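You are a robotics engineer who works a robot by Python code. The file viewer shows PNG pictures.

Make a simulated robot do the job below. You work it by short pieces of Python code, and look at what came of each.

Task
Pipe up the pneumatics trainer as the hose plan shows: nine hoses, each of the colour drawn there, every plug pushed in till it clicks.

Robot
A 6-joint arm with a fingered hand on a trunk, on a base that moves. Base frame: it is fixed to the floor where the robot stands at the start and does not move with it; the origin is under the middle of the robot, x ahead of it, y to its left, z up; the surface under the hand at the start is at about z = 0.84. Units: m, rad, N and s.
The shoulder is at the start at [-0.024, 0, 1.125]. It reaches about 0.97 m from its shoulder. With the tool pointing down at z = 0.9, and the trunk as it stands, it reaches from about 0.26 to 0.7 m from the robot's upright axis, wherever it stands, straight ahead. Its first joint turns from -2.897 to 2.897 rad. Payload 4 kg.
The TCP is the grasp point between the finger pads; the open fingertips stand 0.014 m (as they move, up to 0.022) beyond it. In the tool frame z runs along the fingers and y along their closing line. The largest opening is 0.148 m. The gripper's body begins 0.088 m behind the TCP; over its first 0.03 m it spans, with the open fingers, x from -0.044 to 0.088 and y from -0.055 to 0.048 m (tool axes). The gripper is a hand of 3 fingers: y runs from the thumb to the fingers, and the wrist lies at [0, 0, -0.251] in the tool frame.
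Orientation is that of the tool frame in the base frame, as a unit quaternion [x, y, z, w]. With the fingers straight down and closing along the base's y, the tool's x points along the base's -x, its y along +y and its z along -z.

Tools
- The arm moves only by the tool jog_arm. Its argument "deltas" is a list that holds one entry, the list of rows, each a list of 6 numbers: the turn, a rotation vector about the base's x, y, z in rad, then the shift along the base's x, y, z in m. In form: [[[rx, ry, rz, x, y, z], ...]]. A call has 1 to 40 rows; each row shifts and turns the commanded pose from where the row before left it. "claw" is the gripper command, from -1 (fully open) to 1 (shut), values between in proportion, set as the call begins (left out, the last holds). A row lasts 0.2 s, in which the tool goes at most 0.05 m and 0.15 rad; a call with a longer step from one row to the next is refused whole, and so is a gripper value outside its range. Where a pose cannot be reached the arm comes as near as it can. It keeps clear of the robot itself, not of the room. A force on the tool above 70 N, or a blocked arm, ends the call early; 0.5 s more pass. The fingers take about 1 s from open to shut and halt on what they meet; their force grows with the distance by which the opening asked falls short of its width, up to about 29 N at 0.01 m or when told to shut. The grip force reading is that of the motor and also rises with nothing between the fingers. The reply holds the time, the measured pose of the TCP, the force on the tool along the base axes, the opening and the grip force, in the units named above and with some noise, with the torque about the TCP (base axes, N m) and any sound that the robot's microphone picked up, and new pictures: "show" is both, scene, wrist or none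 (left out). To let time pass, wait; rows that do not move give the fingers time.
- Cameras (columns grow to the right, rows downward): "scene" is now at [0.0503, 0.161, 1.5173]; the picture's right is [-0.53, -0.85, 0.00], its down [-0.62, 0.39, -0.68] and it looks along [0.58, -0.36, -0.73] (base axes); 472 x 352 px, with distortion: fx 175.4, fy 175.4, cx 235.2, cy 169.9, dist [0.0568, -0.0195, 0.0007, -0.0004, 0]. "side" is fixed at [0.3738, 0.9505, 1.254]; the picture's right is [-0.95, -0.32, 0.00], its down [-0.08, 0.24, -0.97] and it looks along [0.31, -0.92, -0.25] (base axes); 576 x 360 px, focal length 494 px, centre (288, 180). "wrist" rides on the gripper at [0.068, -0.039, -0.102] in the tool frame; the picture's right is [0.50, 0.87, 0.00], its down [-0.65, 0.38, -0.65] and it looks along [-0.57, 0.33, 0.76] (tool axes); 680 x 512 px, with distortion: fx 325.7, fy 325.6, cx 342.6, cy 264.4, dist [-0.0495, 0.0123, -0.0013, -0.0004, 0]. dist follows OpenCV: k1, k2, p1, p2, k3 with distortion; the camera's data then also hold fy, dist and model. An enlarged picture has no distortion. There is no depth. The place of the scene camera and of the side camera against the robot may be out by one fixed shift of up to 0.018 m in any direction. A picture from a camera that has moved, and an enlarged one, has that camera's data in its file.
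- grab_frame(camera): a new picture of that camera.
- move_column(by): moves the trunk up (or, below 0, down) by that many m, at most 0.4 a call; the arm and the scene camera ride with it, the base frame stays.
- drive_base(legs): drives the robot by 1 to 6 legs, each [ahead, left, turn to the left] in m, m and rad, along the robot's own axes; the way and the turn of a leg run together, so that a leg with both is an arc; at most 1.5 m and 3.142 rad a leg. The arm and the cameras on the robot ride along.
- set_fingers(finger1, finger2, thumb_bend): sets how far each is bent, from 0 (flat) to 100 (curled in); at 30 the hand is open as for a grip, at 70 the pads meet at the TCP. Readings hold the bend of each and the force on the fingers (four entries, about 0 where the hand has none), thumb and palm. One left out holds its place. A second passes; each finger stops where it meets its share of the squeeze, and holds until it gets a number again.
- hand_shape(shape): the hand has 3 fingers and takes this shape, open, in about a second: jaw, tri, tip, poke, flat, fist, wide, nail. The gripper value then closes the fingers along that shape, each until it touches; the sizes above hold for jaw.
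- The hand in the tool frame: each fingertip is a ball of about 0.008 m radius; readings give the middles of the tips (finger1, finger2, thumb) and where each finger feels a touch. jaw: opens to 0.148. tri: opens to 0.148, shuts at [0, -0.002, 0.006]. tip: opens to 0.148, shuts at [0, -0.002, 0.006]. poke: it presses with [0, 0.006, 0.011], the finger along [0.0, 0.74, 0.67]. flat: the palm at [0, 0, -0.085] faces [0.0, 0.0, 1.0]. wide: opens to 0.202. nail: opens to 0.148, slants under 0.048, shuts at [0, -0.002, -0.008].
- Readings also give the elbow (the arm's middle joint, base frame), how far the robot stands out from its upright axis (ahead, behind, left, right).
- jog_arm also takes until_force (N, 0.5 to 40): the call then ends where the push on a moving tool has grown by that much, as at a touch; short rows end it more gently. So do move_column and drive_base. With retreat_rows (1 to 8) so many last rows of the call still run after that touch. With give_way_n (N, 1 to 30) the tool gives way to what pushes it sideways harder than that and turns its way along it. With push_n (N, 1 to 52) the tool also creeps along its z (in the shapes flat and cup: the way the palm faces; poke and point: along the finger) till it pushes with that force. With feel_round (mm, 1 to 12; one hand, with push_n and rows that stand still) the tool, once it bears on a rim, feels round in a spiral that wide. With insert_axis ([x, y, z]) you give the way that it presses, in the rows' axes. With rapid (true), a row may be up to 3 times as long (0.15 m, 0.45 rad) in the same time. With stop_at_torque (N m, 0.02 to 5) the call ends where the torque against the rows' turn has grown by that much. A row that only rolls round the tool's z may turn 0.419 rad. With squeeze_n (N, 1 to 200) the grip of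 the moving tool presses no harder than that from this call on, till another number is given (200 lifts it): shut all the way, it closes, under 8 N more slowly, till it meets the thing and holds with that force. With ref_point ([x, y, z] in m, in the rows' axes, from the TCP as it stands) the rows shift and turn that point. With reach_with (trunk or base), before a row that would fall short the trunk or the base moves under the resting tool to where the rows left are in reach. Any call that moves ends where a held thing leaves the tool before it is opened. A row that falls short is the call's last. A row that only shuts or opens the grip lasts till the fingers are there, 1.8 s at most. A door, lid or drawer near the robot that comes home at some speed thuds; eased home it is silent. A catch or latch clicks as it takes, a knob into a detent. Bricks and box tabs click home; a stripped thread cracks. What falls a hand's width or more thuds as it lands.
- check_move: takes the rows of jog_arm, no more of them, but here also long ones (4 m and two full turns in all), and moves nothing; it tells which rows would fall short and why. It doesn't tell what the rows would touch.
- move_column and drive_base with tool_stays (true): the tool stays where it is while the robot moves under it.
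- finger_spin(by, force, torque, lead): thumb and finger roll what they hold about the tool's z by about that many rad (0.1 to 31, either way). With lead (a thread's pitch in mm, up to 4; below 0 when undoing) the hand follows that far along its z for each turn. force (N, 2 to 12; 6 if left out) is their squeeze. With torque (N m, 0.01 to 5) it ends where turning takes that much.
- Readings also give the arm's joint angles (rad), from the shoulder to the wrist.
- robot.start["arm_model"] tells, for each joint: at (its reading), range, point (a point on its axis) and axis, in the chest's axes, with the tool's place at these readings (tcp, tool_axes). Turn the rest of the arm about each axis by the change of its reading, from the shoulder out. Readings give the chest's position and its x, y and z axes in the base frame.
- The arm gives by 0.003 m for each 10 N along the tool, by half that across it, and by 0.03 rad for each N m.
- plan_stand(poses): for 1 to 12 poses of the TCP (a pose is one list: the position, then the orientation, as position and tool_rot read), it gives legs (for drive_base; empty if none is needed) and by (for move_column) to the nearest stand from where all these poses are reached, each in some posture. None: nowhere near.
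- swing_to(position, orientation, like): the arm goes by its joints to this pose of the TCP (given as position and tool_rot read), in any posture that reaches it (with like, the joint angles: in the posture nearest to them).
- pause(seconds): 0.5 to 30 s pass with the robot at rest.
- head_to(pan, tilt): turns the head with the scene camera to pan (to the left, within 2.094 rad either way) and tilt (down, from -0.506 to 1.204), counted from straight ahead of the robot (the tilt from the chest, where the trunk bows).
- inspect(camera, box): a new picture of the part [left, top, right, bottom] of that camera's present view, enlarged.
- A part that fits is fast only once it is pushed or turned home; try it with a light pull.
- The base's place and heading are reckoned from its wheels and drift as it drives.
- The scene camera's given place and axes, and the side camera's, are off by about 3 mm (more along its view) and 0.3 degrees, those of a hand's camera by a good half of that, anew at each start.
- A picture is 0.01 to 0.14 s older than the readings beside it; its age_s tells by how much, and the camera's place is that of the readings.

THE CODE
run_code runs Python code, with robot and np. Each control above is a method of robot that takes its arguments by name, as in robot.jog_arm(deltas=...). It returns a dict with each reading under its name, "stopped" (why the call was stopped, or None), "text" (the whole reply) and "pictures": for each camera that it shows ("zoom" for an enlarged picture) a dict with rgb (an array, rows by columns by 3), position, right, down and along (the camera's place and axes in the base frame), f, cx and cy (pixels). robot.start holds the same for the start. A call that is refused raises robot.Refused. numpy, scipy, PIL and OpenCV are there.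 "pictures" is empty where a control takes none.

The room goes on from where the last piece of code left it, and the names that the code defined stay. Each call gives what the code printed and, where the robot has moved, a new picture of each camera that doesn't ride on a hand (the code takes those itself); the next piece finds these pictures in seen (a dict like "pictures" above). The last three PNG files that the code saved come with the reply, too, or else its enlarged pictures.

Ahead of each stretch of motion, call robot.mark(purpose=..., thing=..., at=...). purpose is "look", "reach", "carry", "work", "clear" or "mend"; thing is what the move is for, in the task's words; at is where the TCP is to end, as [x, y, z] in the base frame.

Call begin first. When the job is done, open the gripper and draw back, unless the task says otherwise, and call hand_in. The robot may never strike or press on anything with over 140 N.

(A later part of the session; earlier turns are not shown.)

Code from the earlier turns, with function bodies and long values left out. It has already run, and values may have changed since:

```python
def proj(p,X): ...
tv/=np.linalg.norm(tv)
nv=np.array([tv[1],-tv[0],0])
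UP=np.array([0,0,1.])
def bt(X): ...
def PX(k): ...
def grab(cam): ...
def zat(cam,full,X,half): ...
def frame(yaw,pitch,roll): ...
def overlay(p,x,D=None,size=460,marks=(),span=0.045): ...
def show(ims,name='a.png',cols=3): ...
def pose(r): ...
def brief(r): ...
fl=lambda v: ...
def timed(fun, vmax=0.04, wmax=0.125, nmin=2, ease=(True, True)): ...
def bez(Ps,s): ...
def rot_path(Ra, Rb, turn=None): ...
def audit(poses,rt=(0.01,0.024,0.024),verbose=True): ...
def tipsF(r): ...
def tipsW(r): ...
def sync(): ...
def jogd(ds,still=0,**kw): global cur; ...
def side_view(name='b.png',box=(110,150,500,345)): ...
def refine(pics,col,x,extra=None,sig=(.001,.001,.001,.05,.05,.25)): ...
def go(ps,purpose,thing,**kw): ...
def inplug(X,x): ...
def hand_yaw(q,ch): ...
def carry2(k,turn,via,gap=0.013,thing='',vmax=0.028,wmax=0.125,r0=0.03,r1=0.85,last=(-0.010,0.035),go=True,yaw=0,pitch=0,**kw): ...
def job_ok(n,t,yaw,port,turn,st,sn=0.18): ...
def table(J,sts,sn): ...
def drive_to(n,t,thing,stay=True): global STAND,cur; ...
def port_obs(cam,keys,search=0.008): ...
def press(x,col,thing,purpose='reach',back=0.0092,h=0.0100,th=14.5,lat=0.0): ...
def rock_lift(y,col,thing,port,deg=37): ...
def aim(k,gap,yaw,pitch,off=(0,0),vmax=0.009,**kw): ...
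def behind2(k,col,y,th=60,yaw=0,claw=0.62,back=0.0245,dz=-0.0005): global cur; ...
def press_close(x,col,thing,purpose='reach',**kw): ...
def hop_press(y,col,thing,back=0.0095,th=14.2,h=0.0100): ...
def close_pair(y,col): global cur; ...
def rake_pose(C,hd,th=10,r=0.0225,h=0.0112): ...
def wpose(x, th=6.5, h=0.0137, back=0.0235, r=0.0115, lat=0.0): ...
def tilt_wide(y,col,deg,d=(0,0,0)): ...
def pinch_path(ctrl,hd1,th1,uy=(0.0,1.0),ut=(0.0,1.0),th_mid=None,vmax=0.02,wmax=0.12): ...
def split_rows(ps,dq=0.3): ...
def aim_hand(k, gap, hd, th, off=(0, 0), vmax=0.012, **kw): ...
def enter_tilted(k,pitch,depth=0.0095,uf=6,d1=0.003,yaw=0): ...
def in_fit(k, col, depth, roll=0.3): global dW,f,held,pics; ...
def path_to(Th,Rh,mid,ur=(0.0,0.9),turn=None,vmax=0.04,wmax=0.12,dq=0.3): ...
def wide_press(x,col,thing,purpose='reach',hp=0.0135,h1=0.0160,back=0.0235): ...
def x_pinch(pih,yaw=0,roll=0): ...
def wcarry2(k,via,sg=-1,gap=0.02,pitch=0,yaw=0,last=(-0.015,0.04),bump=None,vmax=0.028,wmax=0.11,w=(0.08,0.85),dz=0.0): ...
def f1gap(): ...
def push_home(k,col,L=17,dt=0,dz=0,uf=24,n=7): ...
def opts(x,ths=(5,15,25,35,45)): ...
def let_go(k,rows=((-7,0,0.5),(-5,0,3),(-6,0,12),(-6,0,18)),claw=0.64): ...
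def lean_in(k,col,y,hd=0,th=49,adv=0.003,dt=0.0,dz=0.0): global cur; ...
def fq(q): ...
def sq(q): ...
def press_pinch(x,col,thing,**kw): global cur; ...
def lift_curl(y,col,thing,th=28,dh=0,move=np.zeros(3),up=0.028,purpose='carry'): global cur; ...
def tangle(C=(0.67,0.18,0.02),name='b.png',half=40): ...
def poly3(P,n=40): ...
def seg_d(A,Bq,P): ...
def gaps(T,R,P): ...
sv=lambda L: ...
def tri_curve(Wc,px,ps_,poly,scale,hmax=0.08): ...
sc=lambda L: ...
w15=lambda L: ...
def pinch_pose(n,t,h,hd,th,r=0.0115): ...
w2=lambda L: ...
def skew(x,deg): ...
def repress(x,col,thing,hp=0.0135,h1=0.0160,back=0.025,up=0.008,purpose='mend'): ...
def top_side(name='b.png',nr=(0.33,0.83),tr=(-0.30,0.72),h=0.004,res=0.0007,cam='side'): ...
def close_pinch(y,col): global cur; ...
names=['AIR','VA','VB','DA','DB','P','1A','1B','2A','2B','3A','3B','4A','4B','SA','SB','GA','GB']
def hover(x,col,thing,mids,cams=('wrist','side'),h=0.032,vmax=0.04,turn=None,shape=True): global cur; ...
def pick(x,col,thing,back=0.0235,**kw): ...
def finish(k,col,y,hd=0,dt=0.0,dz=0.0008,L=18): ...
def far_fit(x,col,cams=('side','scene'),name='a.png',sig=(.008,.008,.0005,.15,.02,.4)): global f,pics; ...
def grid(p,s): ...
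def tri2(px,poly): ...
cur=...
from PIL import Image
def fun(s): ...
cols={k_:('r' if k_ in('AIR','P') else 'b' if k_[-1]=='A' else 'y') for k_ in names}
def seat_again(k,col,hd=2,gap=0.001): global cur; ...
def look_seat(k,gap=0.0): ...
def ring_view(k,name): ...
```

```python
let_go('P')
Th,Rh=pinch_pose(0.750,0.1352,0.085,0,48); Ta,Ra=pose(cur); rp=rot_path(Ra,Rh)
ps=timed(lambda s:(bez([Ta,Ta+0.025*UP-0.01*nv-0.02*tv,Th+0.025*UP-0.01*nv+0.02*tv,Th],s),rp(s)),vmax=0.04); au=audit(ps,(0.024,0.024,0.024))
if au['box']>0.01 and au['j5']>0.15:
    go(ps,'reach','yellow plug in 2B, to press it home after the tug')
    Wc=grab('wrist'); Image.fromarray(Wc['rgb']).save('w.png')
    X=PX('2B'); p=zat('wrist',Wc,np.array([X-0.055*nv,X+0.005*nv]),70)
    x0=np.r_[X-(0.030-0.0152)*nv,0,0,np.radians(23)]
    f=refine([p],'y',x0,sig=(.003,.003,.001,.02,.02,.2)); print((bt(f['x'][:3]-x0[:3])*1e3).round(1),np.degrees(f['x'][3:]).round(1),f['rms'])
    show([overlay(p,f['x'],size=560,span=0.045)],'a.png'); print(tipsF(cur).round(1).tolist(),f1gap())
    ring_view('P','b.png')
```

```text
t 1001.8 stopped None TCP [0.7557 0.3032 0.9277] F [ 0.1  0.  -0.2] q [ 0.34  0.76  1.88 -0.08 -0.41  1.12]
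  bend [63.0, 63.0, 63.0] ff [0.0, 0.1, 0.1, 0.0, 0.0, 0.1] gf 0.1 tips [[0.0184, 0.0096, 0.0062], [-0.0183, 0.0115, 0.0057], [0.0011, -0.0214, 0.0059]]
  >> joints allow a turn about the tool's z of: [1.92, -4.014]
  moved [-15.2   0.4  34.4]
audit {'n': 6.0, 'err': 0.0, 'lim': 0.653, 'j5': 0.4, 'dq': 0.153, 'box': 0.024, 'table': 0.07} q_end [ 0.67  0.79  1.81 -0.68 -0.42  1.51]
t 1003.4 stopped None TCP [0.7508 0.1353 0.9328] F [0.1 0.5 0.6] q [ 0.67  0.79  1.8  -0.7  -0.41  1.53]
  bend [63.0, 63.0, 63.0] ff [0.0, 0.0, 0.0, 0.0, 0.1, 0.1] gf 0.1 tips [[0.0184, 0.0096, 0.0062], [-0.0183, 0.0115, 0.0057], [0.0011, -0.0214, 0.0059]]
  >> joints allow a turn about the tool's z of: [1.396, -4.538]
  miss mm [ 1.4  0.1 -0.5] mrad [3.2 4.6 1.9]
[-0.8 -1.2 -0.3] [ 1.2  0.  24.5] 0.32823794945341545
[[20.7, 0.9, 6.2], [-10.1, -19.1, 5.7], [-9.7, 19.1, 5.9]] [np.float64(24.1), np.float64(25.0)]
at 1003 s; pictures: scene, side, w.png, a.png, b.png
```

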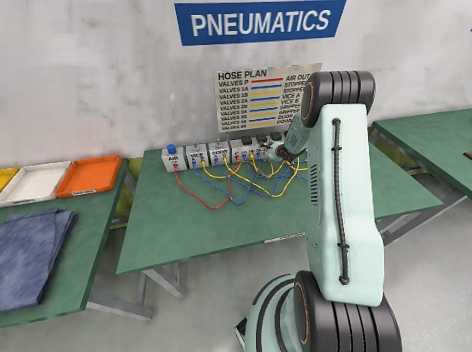

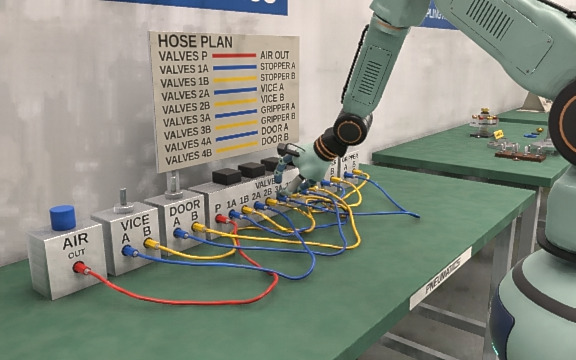

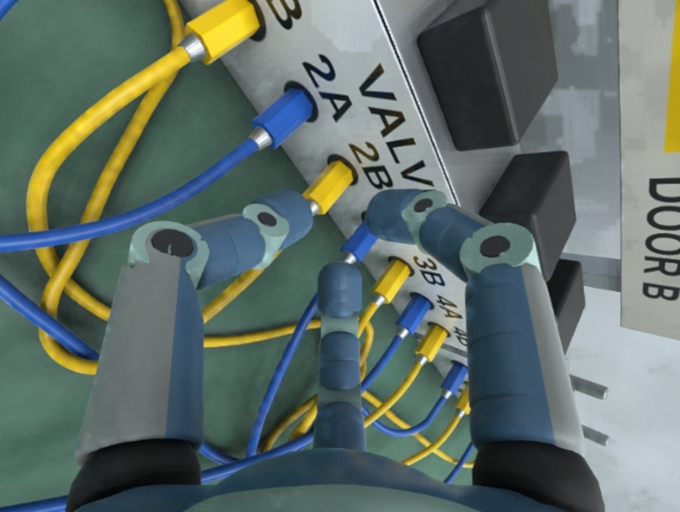

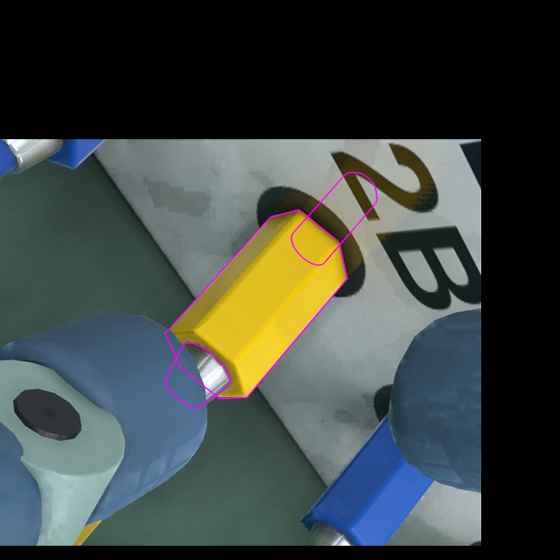

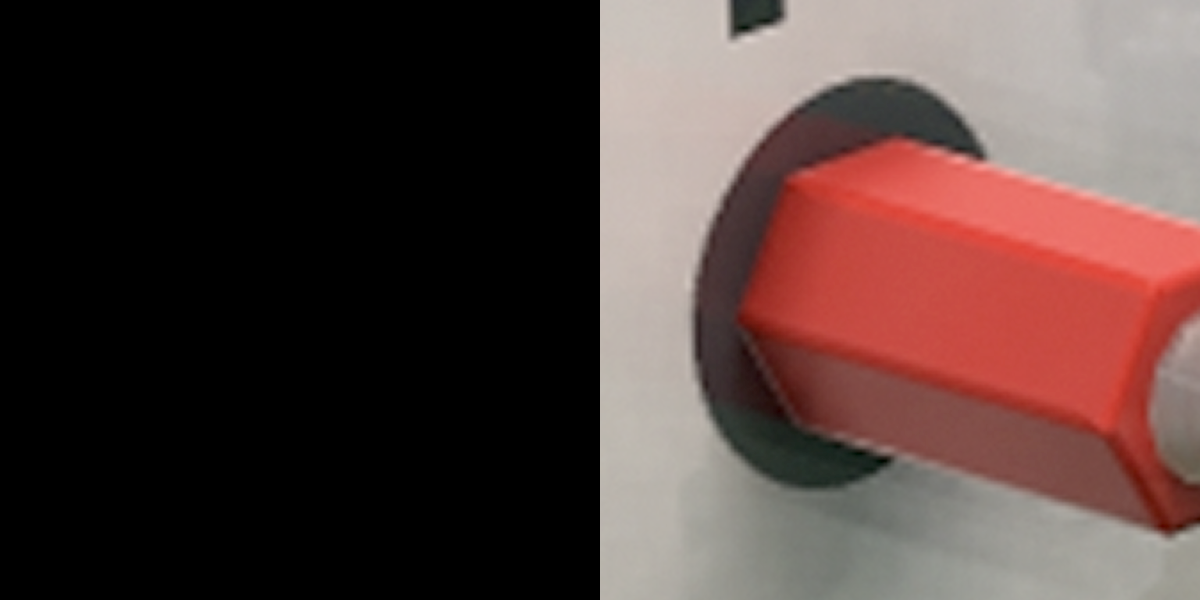

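```python
if seat_again('2B','y',hd=0,gap=0.001):
    w=bt(tipsW(cur)-PX('2B'))*1e3; m=w[1:].mean(0)
    if abs(m[1])<3 and -3.5<m[2]<1.5 and np.linalg.norm(cur['wrist_force'])<9:
        L=-m[0]-27.0; dt=float(np.clip(-m[1]-0.7,-2,2)); dz=float(np.clip(-m[2]-0.3,-1,2))
        jogd([(L/6,dt/2 if i<2 else 0,dz/2 if i<2 else 0) for i in range(6)],until_force=19); print(tipsF(cur).round(1).tolist(),f1gap())
        ring_view('2B','b.png')
```

```text
audit {'n': 5.0, 'err': 0.0, 'lim': 0.772, 'j5': 0.416, 'dq': 0.031, 'box': 0.012, 'table': 0.031} q_end [ 0.66  0.89  1.73 -0.62 -0.44  1.46]
t 1004.9 stopped None TCP [0.7655 0.1373 0.8926] F [-0.1  0.4  0.7] q [ 0.65  0.9   1.73 -0.62 -0.44  1.45]
  bend [63.0, 63.0, 63.0] ff [0.1, 0.0, 0.0, 0.1, 0.0, 0.0] gf 0.0 tips [[0.0184, 0.0096, 0.0062], [-0.0183, 0.0115, 0.0057], [0.0011, -0.0214, 0.0059]]
  >> joints allow a turn about the tool's z of: [1.571, -4.363]
  miss mm [ 1.9  2.1 -0.7] mrad [ 2.2 -4.3  3.8]
t 1006.1 stopped None TCP [0.7652 0.1368 0.8925] F [-1.3 -0.7  1. ] q [ 0.65  0.9   1.73 -0.62 -0.44  1.45]
  bend [65.0, 66.0, 70.0] ff [0.0, 0.0, 0.1, 0.0, 0.0, 0.0] gf 0.0 tips [[0.0148, 0.0091, 0.0057], [-0.0121, 0.007, 0.0086], [0.0004, -0.0098, 0.0066]]
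  >> mean force: [-0.12, -0.11, -0.19]
tips vs port [[-23.0, 0.3, 17.2], [-37.1, -11.4, -2.9], [-37.0, 9.4, 0.3]] [np.float64(10.2), np.float64(10.9)]
t 1007.8 stopped None TCP [0.7686 0.1375 0.8942] F [-12.7   1.9  -1.1] q [ 0.65  0.9   1.7  -0.65 -0.42  1.48]
  bend [65.0, 67.0, 70.0] ff [0.0, 2.1, 0.0, 0.0, 3.9, 0.0] gf 3.0 tips [[0.0148, 0.0091, 0.0057], [-0.011, 0.0068, 0.0074], [-0.0005, -0.009, 0.0054]]
  >> touch: [-, [-0.0074, 0.0068, 0.0118], [0.0025, -0.0048, 0.0108]]
  >> joints allow a turn about the tool's z of: [1.571, -4.363]
  touch f2 [-3.  -9.6 11.8] h 44.0
  touch th [-0.2  5.4 10.8] h 46.8
  moved [2.9 0.8 1.3]
[[17.4, -0.5, 5.7], [-6.1, -11.4, 7.4], [-4.9, 7.5, 5.4]] [np.float64(7.2), np.float64(7.8)]
at 1008 s; pictures: scene, side, a.png, b.png
```

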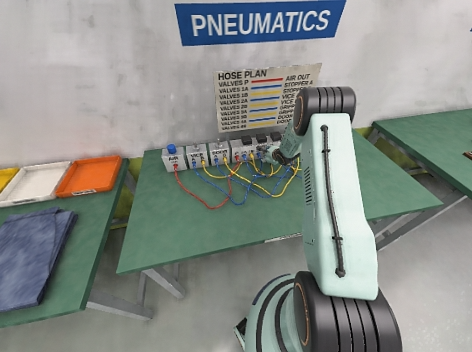

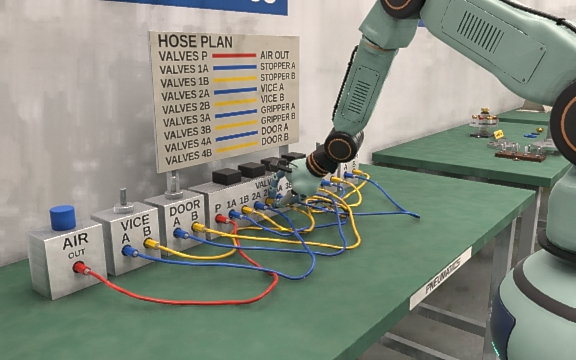

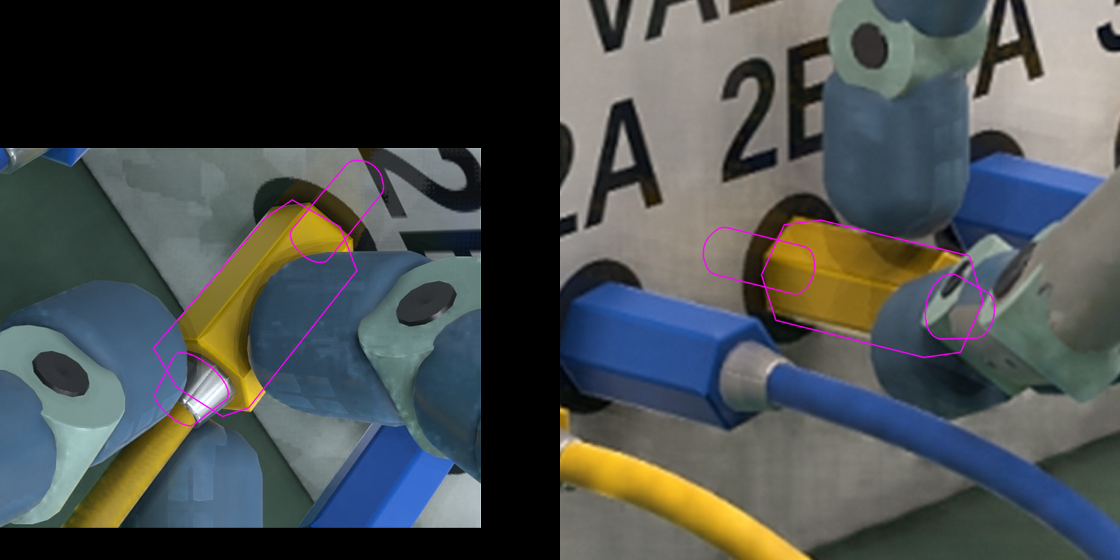

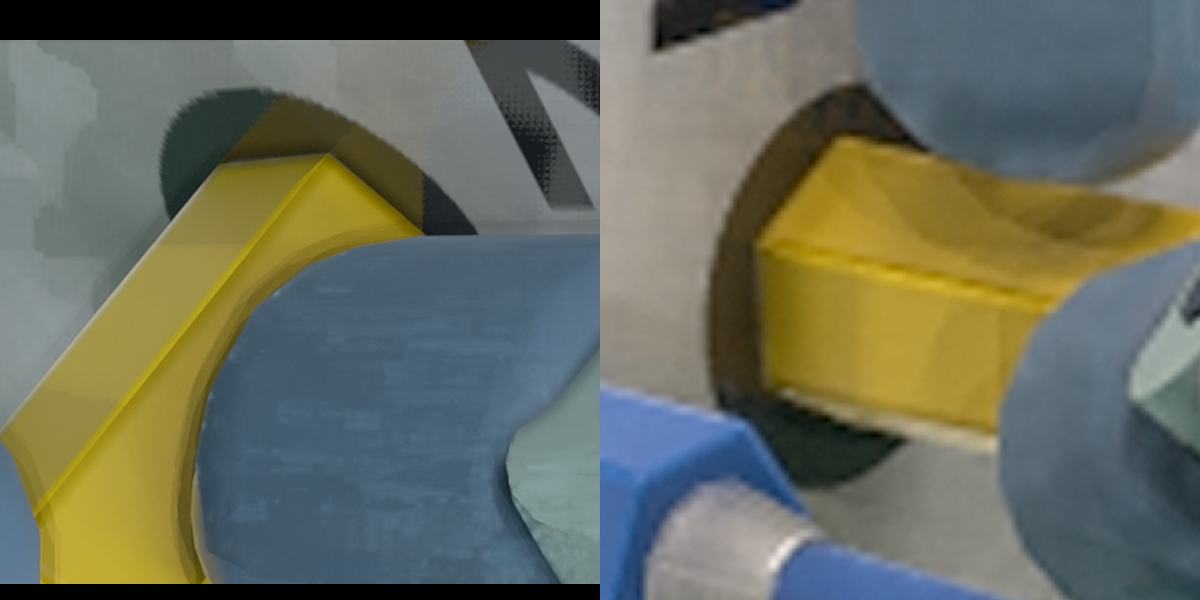

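```python
let_go('2B',rows=((-7,0,0.5),(-5,0,3),(-7,0,12),(-14,0,22),(-18,0,22)))
Ta,Ra=pose(cur); d=-0.11*nv+0.14*UP
ps=timed(lambda s:(bez([Ta,Ta-0.06*nv+0.06*UP,Ta+d],s),Ra),vmax=0.038); au=audit(ps,(0.05,0.05,0.05))
go(ps,'clear','all hoses plugged in',claw=-1)
for k_ in names:
    X=PX(k_); q=zat('side',grab('side'),X-0.015*nv,36)
    def ex(C,F,X=X):
        a=F[:,0]; s=((X-C)@nv)/(a@nv); d=C+s*a-X; return np.r_[d@tv/0.0003,d[2]/0.0003]
    g=min((refine([q],cols[k_],np.r_[X-(0.030-0.0155)*nv,0,0,rl],ex) for rl in (0,0.25,0.5,0.75)),key=lambda g:g['rms']); x=g['x']
    print(k_,cols[k_],'depth',round(((x[:3]+0.03*frame(*x[3:])[:,0]-X)@nv)*1e3,1),round(g['rms'],2))
side_view('b.png',box=(20,20,470,345))
W=robot.grab_frame(camera='wrist')['pictures']['wrist']; Image.fromarray(W['rgb']).save('w.png')
```

```text
t 1009.3 stopped None TCP [0.7221 0.1356 0.9537] F [ 0.1 -1.4 -1. ] q [ 0.68  0.7   1.91 -0.68 -0.45  1.49]
  bend [63.0, 63.0, 63.0] ff [0.0, 0.0, 0.1, 0.0, 0.0, 0.0] gf 0.1 tips [[0.0183, 0.0101, 0.0056], [-0.0196, 0.0106, 0.0061], [0.0007, -0.0216, 0.0057]]
  >> joints allow a turn about the tool's z of: [1.571, -4.363]
  moved [-45.1  -0.9  59.8]
audit {'n': 7.0, 'err': 0.0, 'lim': 0.332, 'j5': 0.398, 'dq': 0.115, 'box': 0.056, 'table': 0.093} q_end [ 0.8   0.22  2.23 -1.14 -0.4   1.89]
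t 1011.1 stopped None TCP [0.6133 0.1378 1.094 ] F [ 0.7  0.8 -0.1] q [ 0.8   0.22  2.23 -1.14 -0.4   1.9 ]
  bend [30.0, 30.0, 30.0] ff [0.0, 0.0, 0.0, 0.1, 0.0, 0.0] gf 0.1 tips [[0.0705, 0.0405, 0.005], [-0.071, 0.0414, 0.0058], [0.0001, -0.0822, 0.0059]]
  >> joints allow a turn about the tool's z of: [1.047, -4.887]
  miss mm [-0.6  2.  -0.1] mrad [ 2.5  1.2 -0.1]
AIR r depth 15.8 0.26
VA b depth 15.7 0.29
VB y depth 15.4 0.19
DA b depth 15.9 0.25
DB y depth 15.7 0.23
P r depth 15.9 0.34
1A b depth 15.4 0.24
1B y depth 15.8 0.16
2A b depth 16.0 0.24
2B y depth 15.8 0.3
3A b depth 15.5 0.32
3B y depth 15.6 0.19
4A b depth 15.9 0.22
4B y depth 15.8 0.18
SA b depth 15.8 0.2
SB y depth 15.6 0.19
GA b depth 16.1 0.24
GB y depth 15.9 0.22
at 1011 s; pictures: scene, side, b.png, w.png
```

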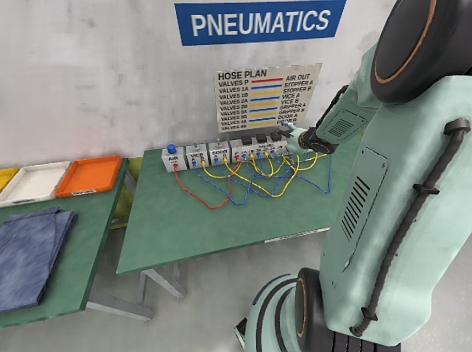

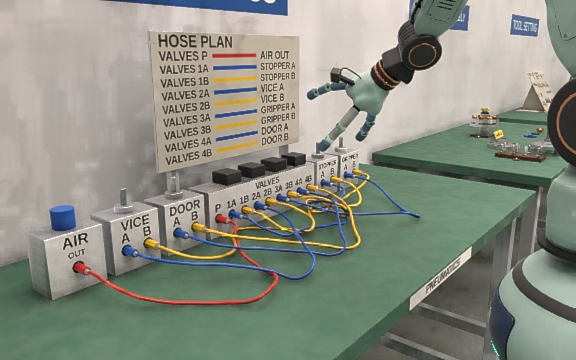

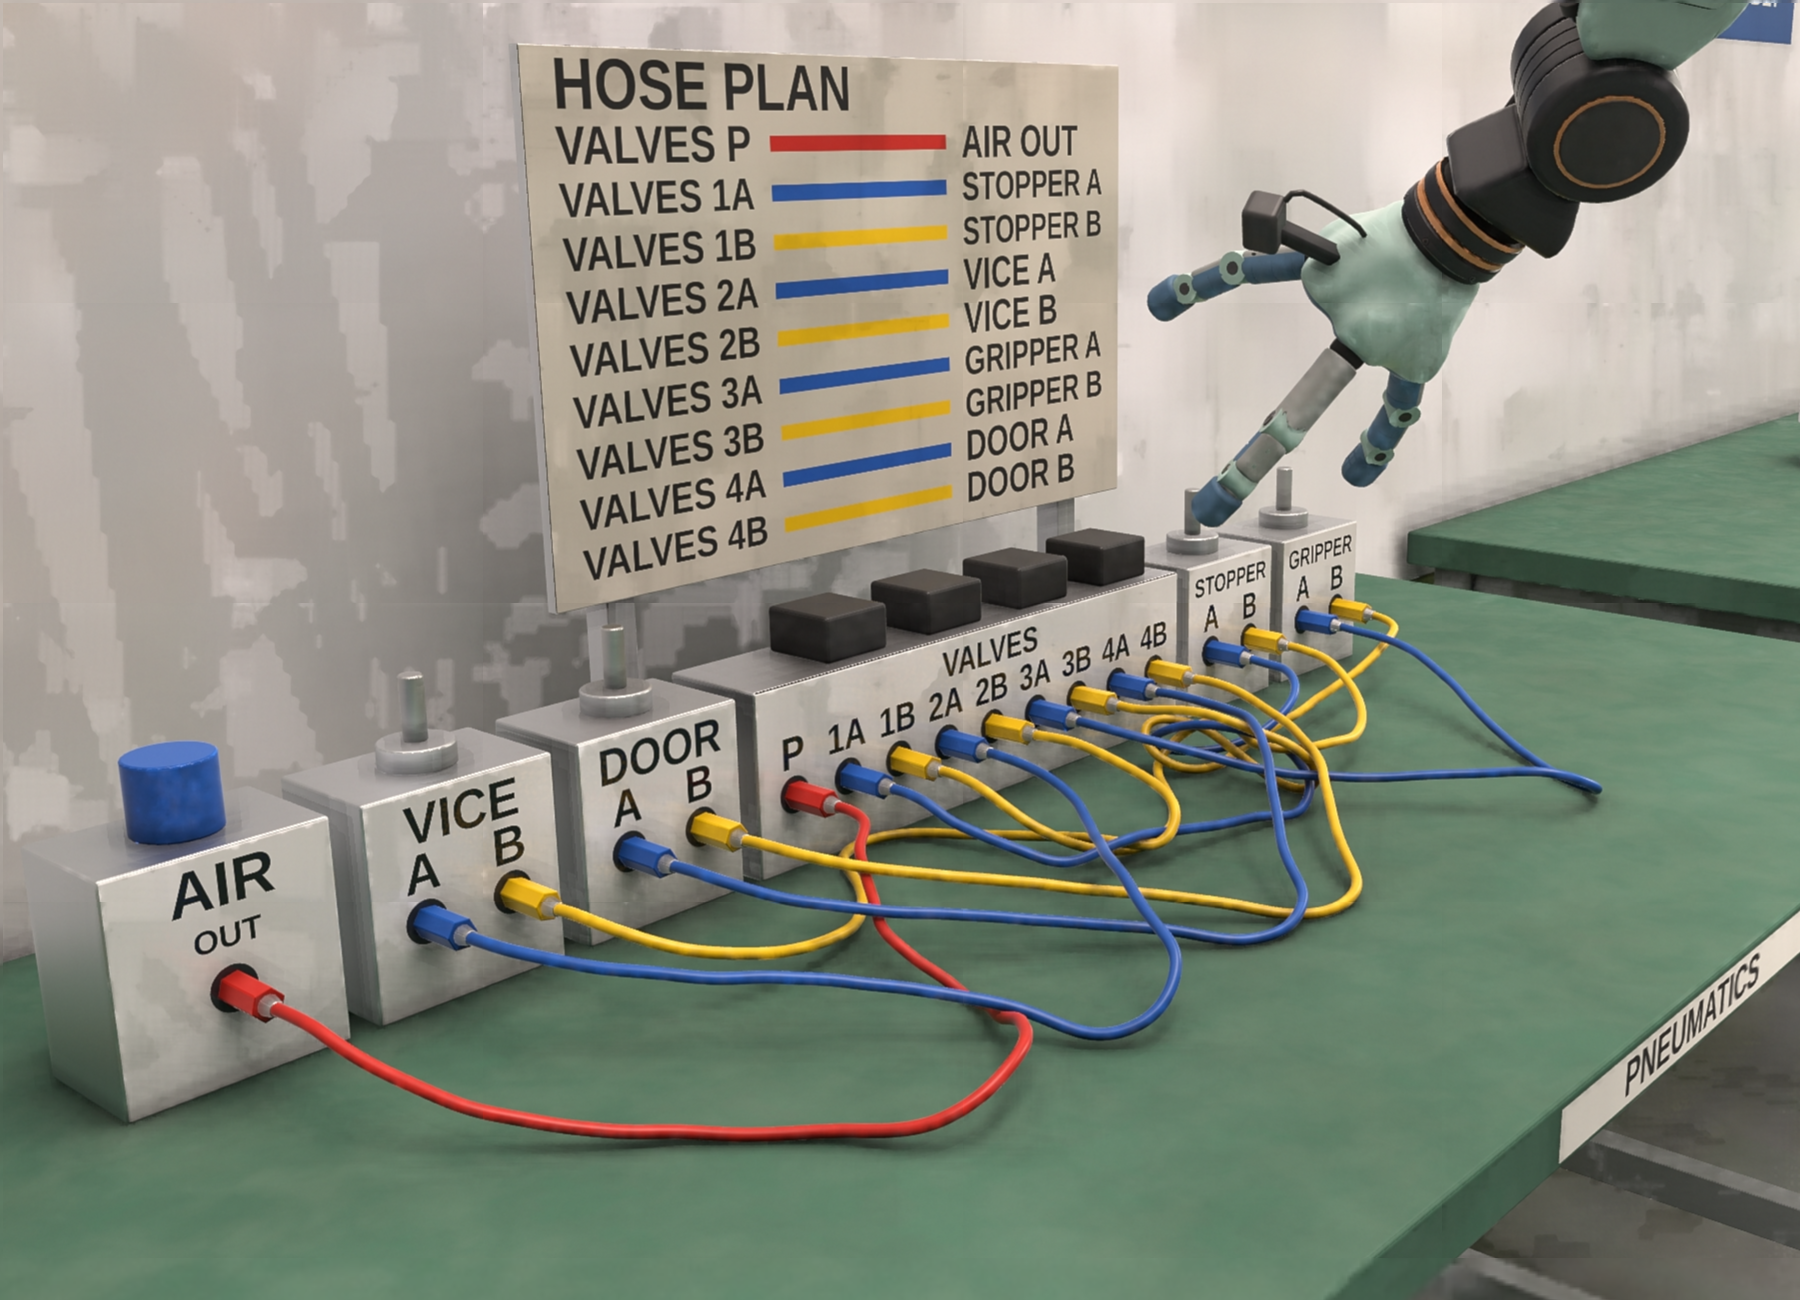

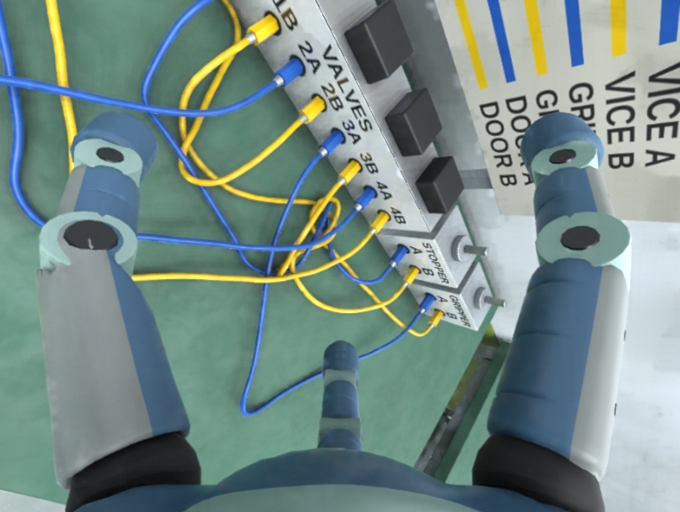

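Request:
hand_in()

```text
Handed in.
```

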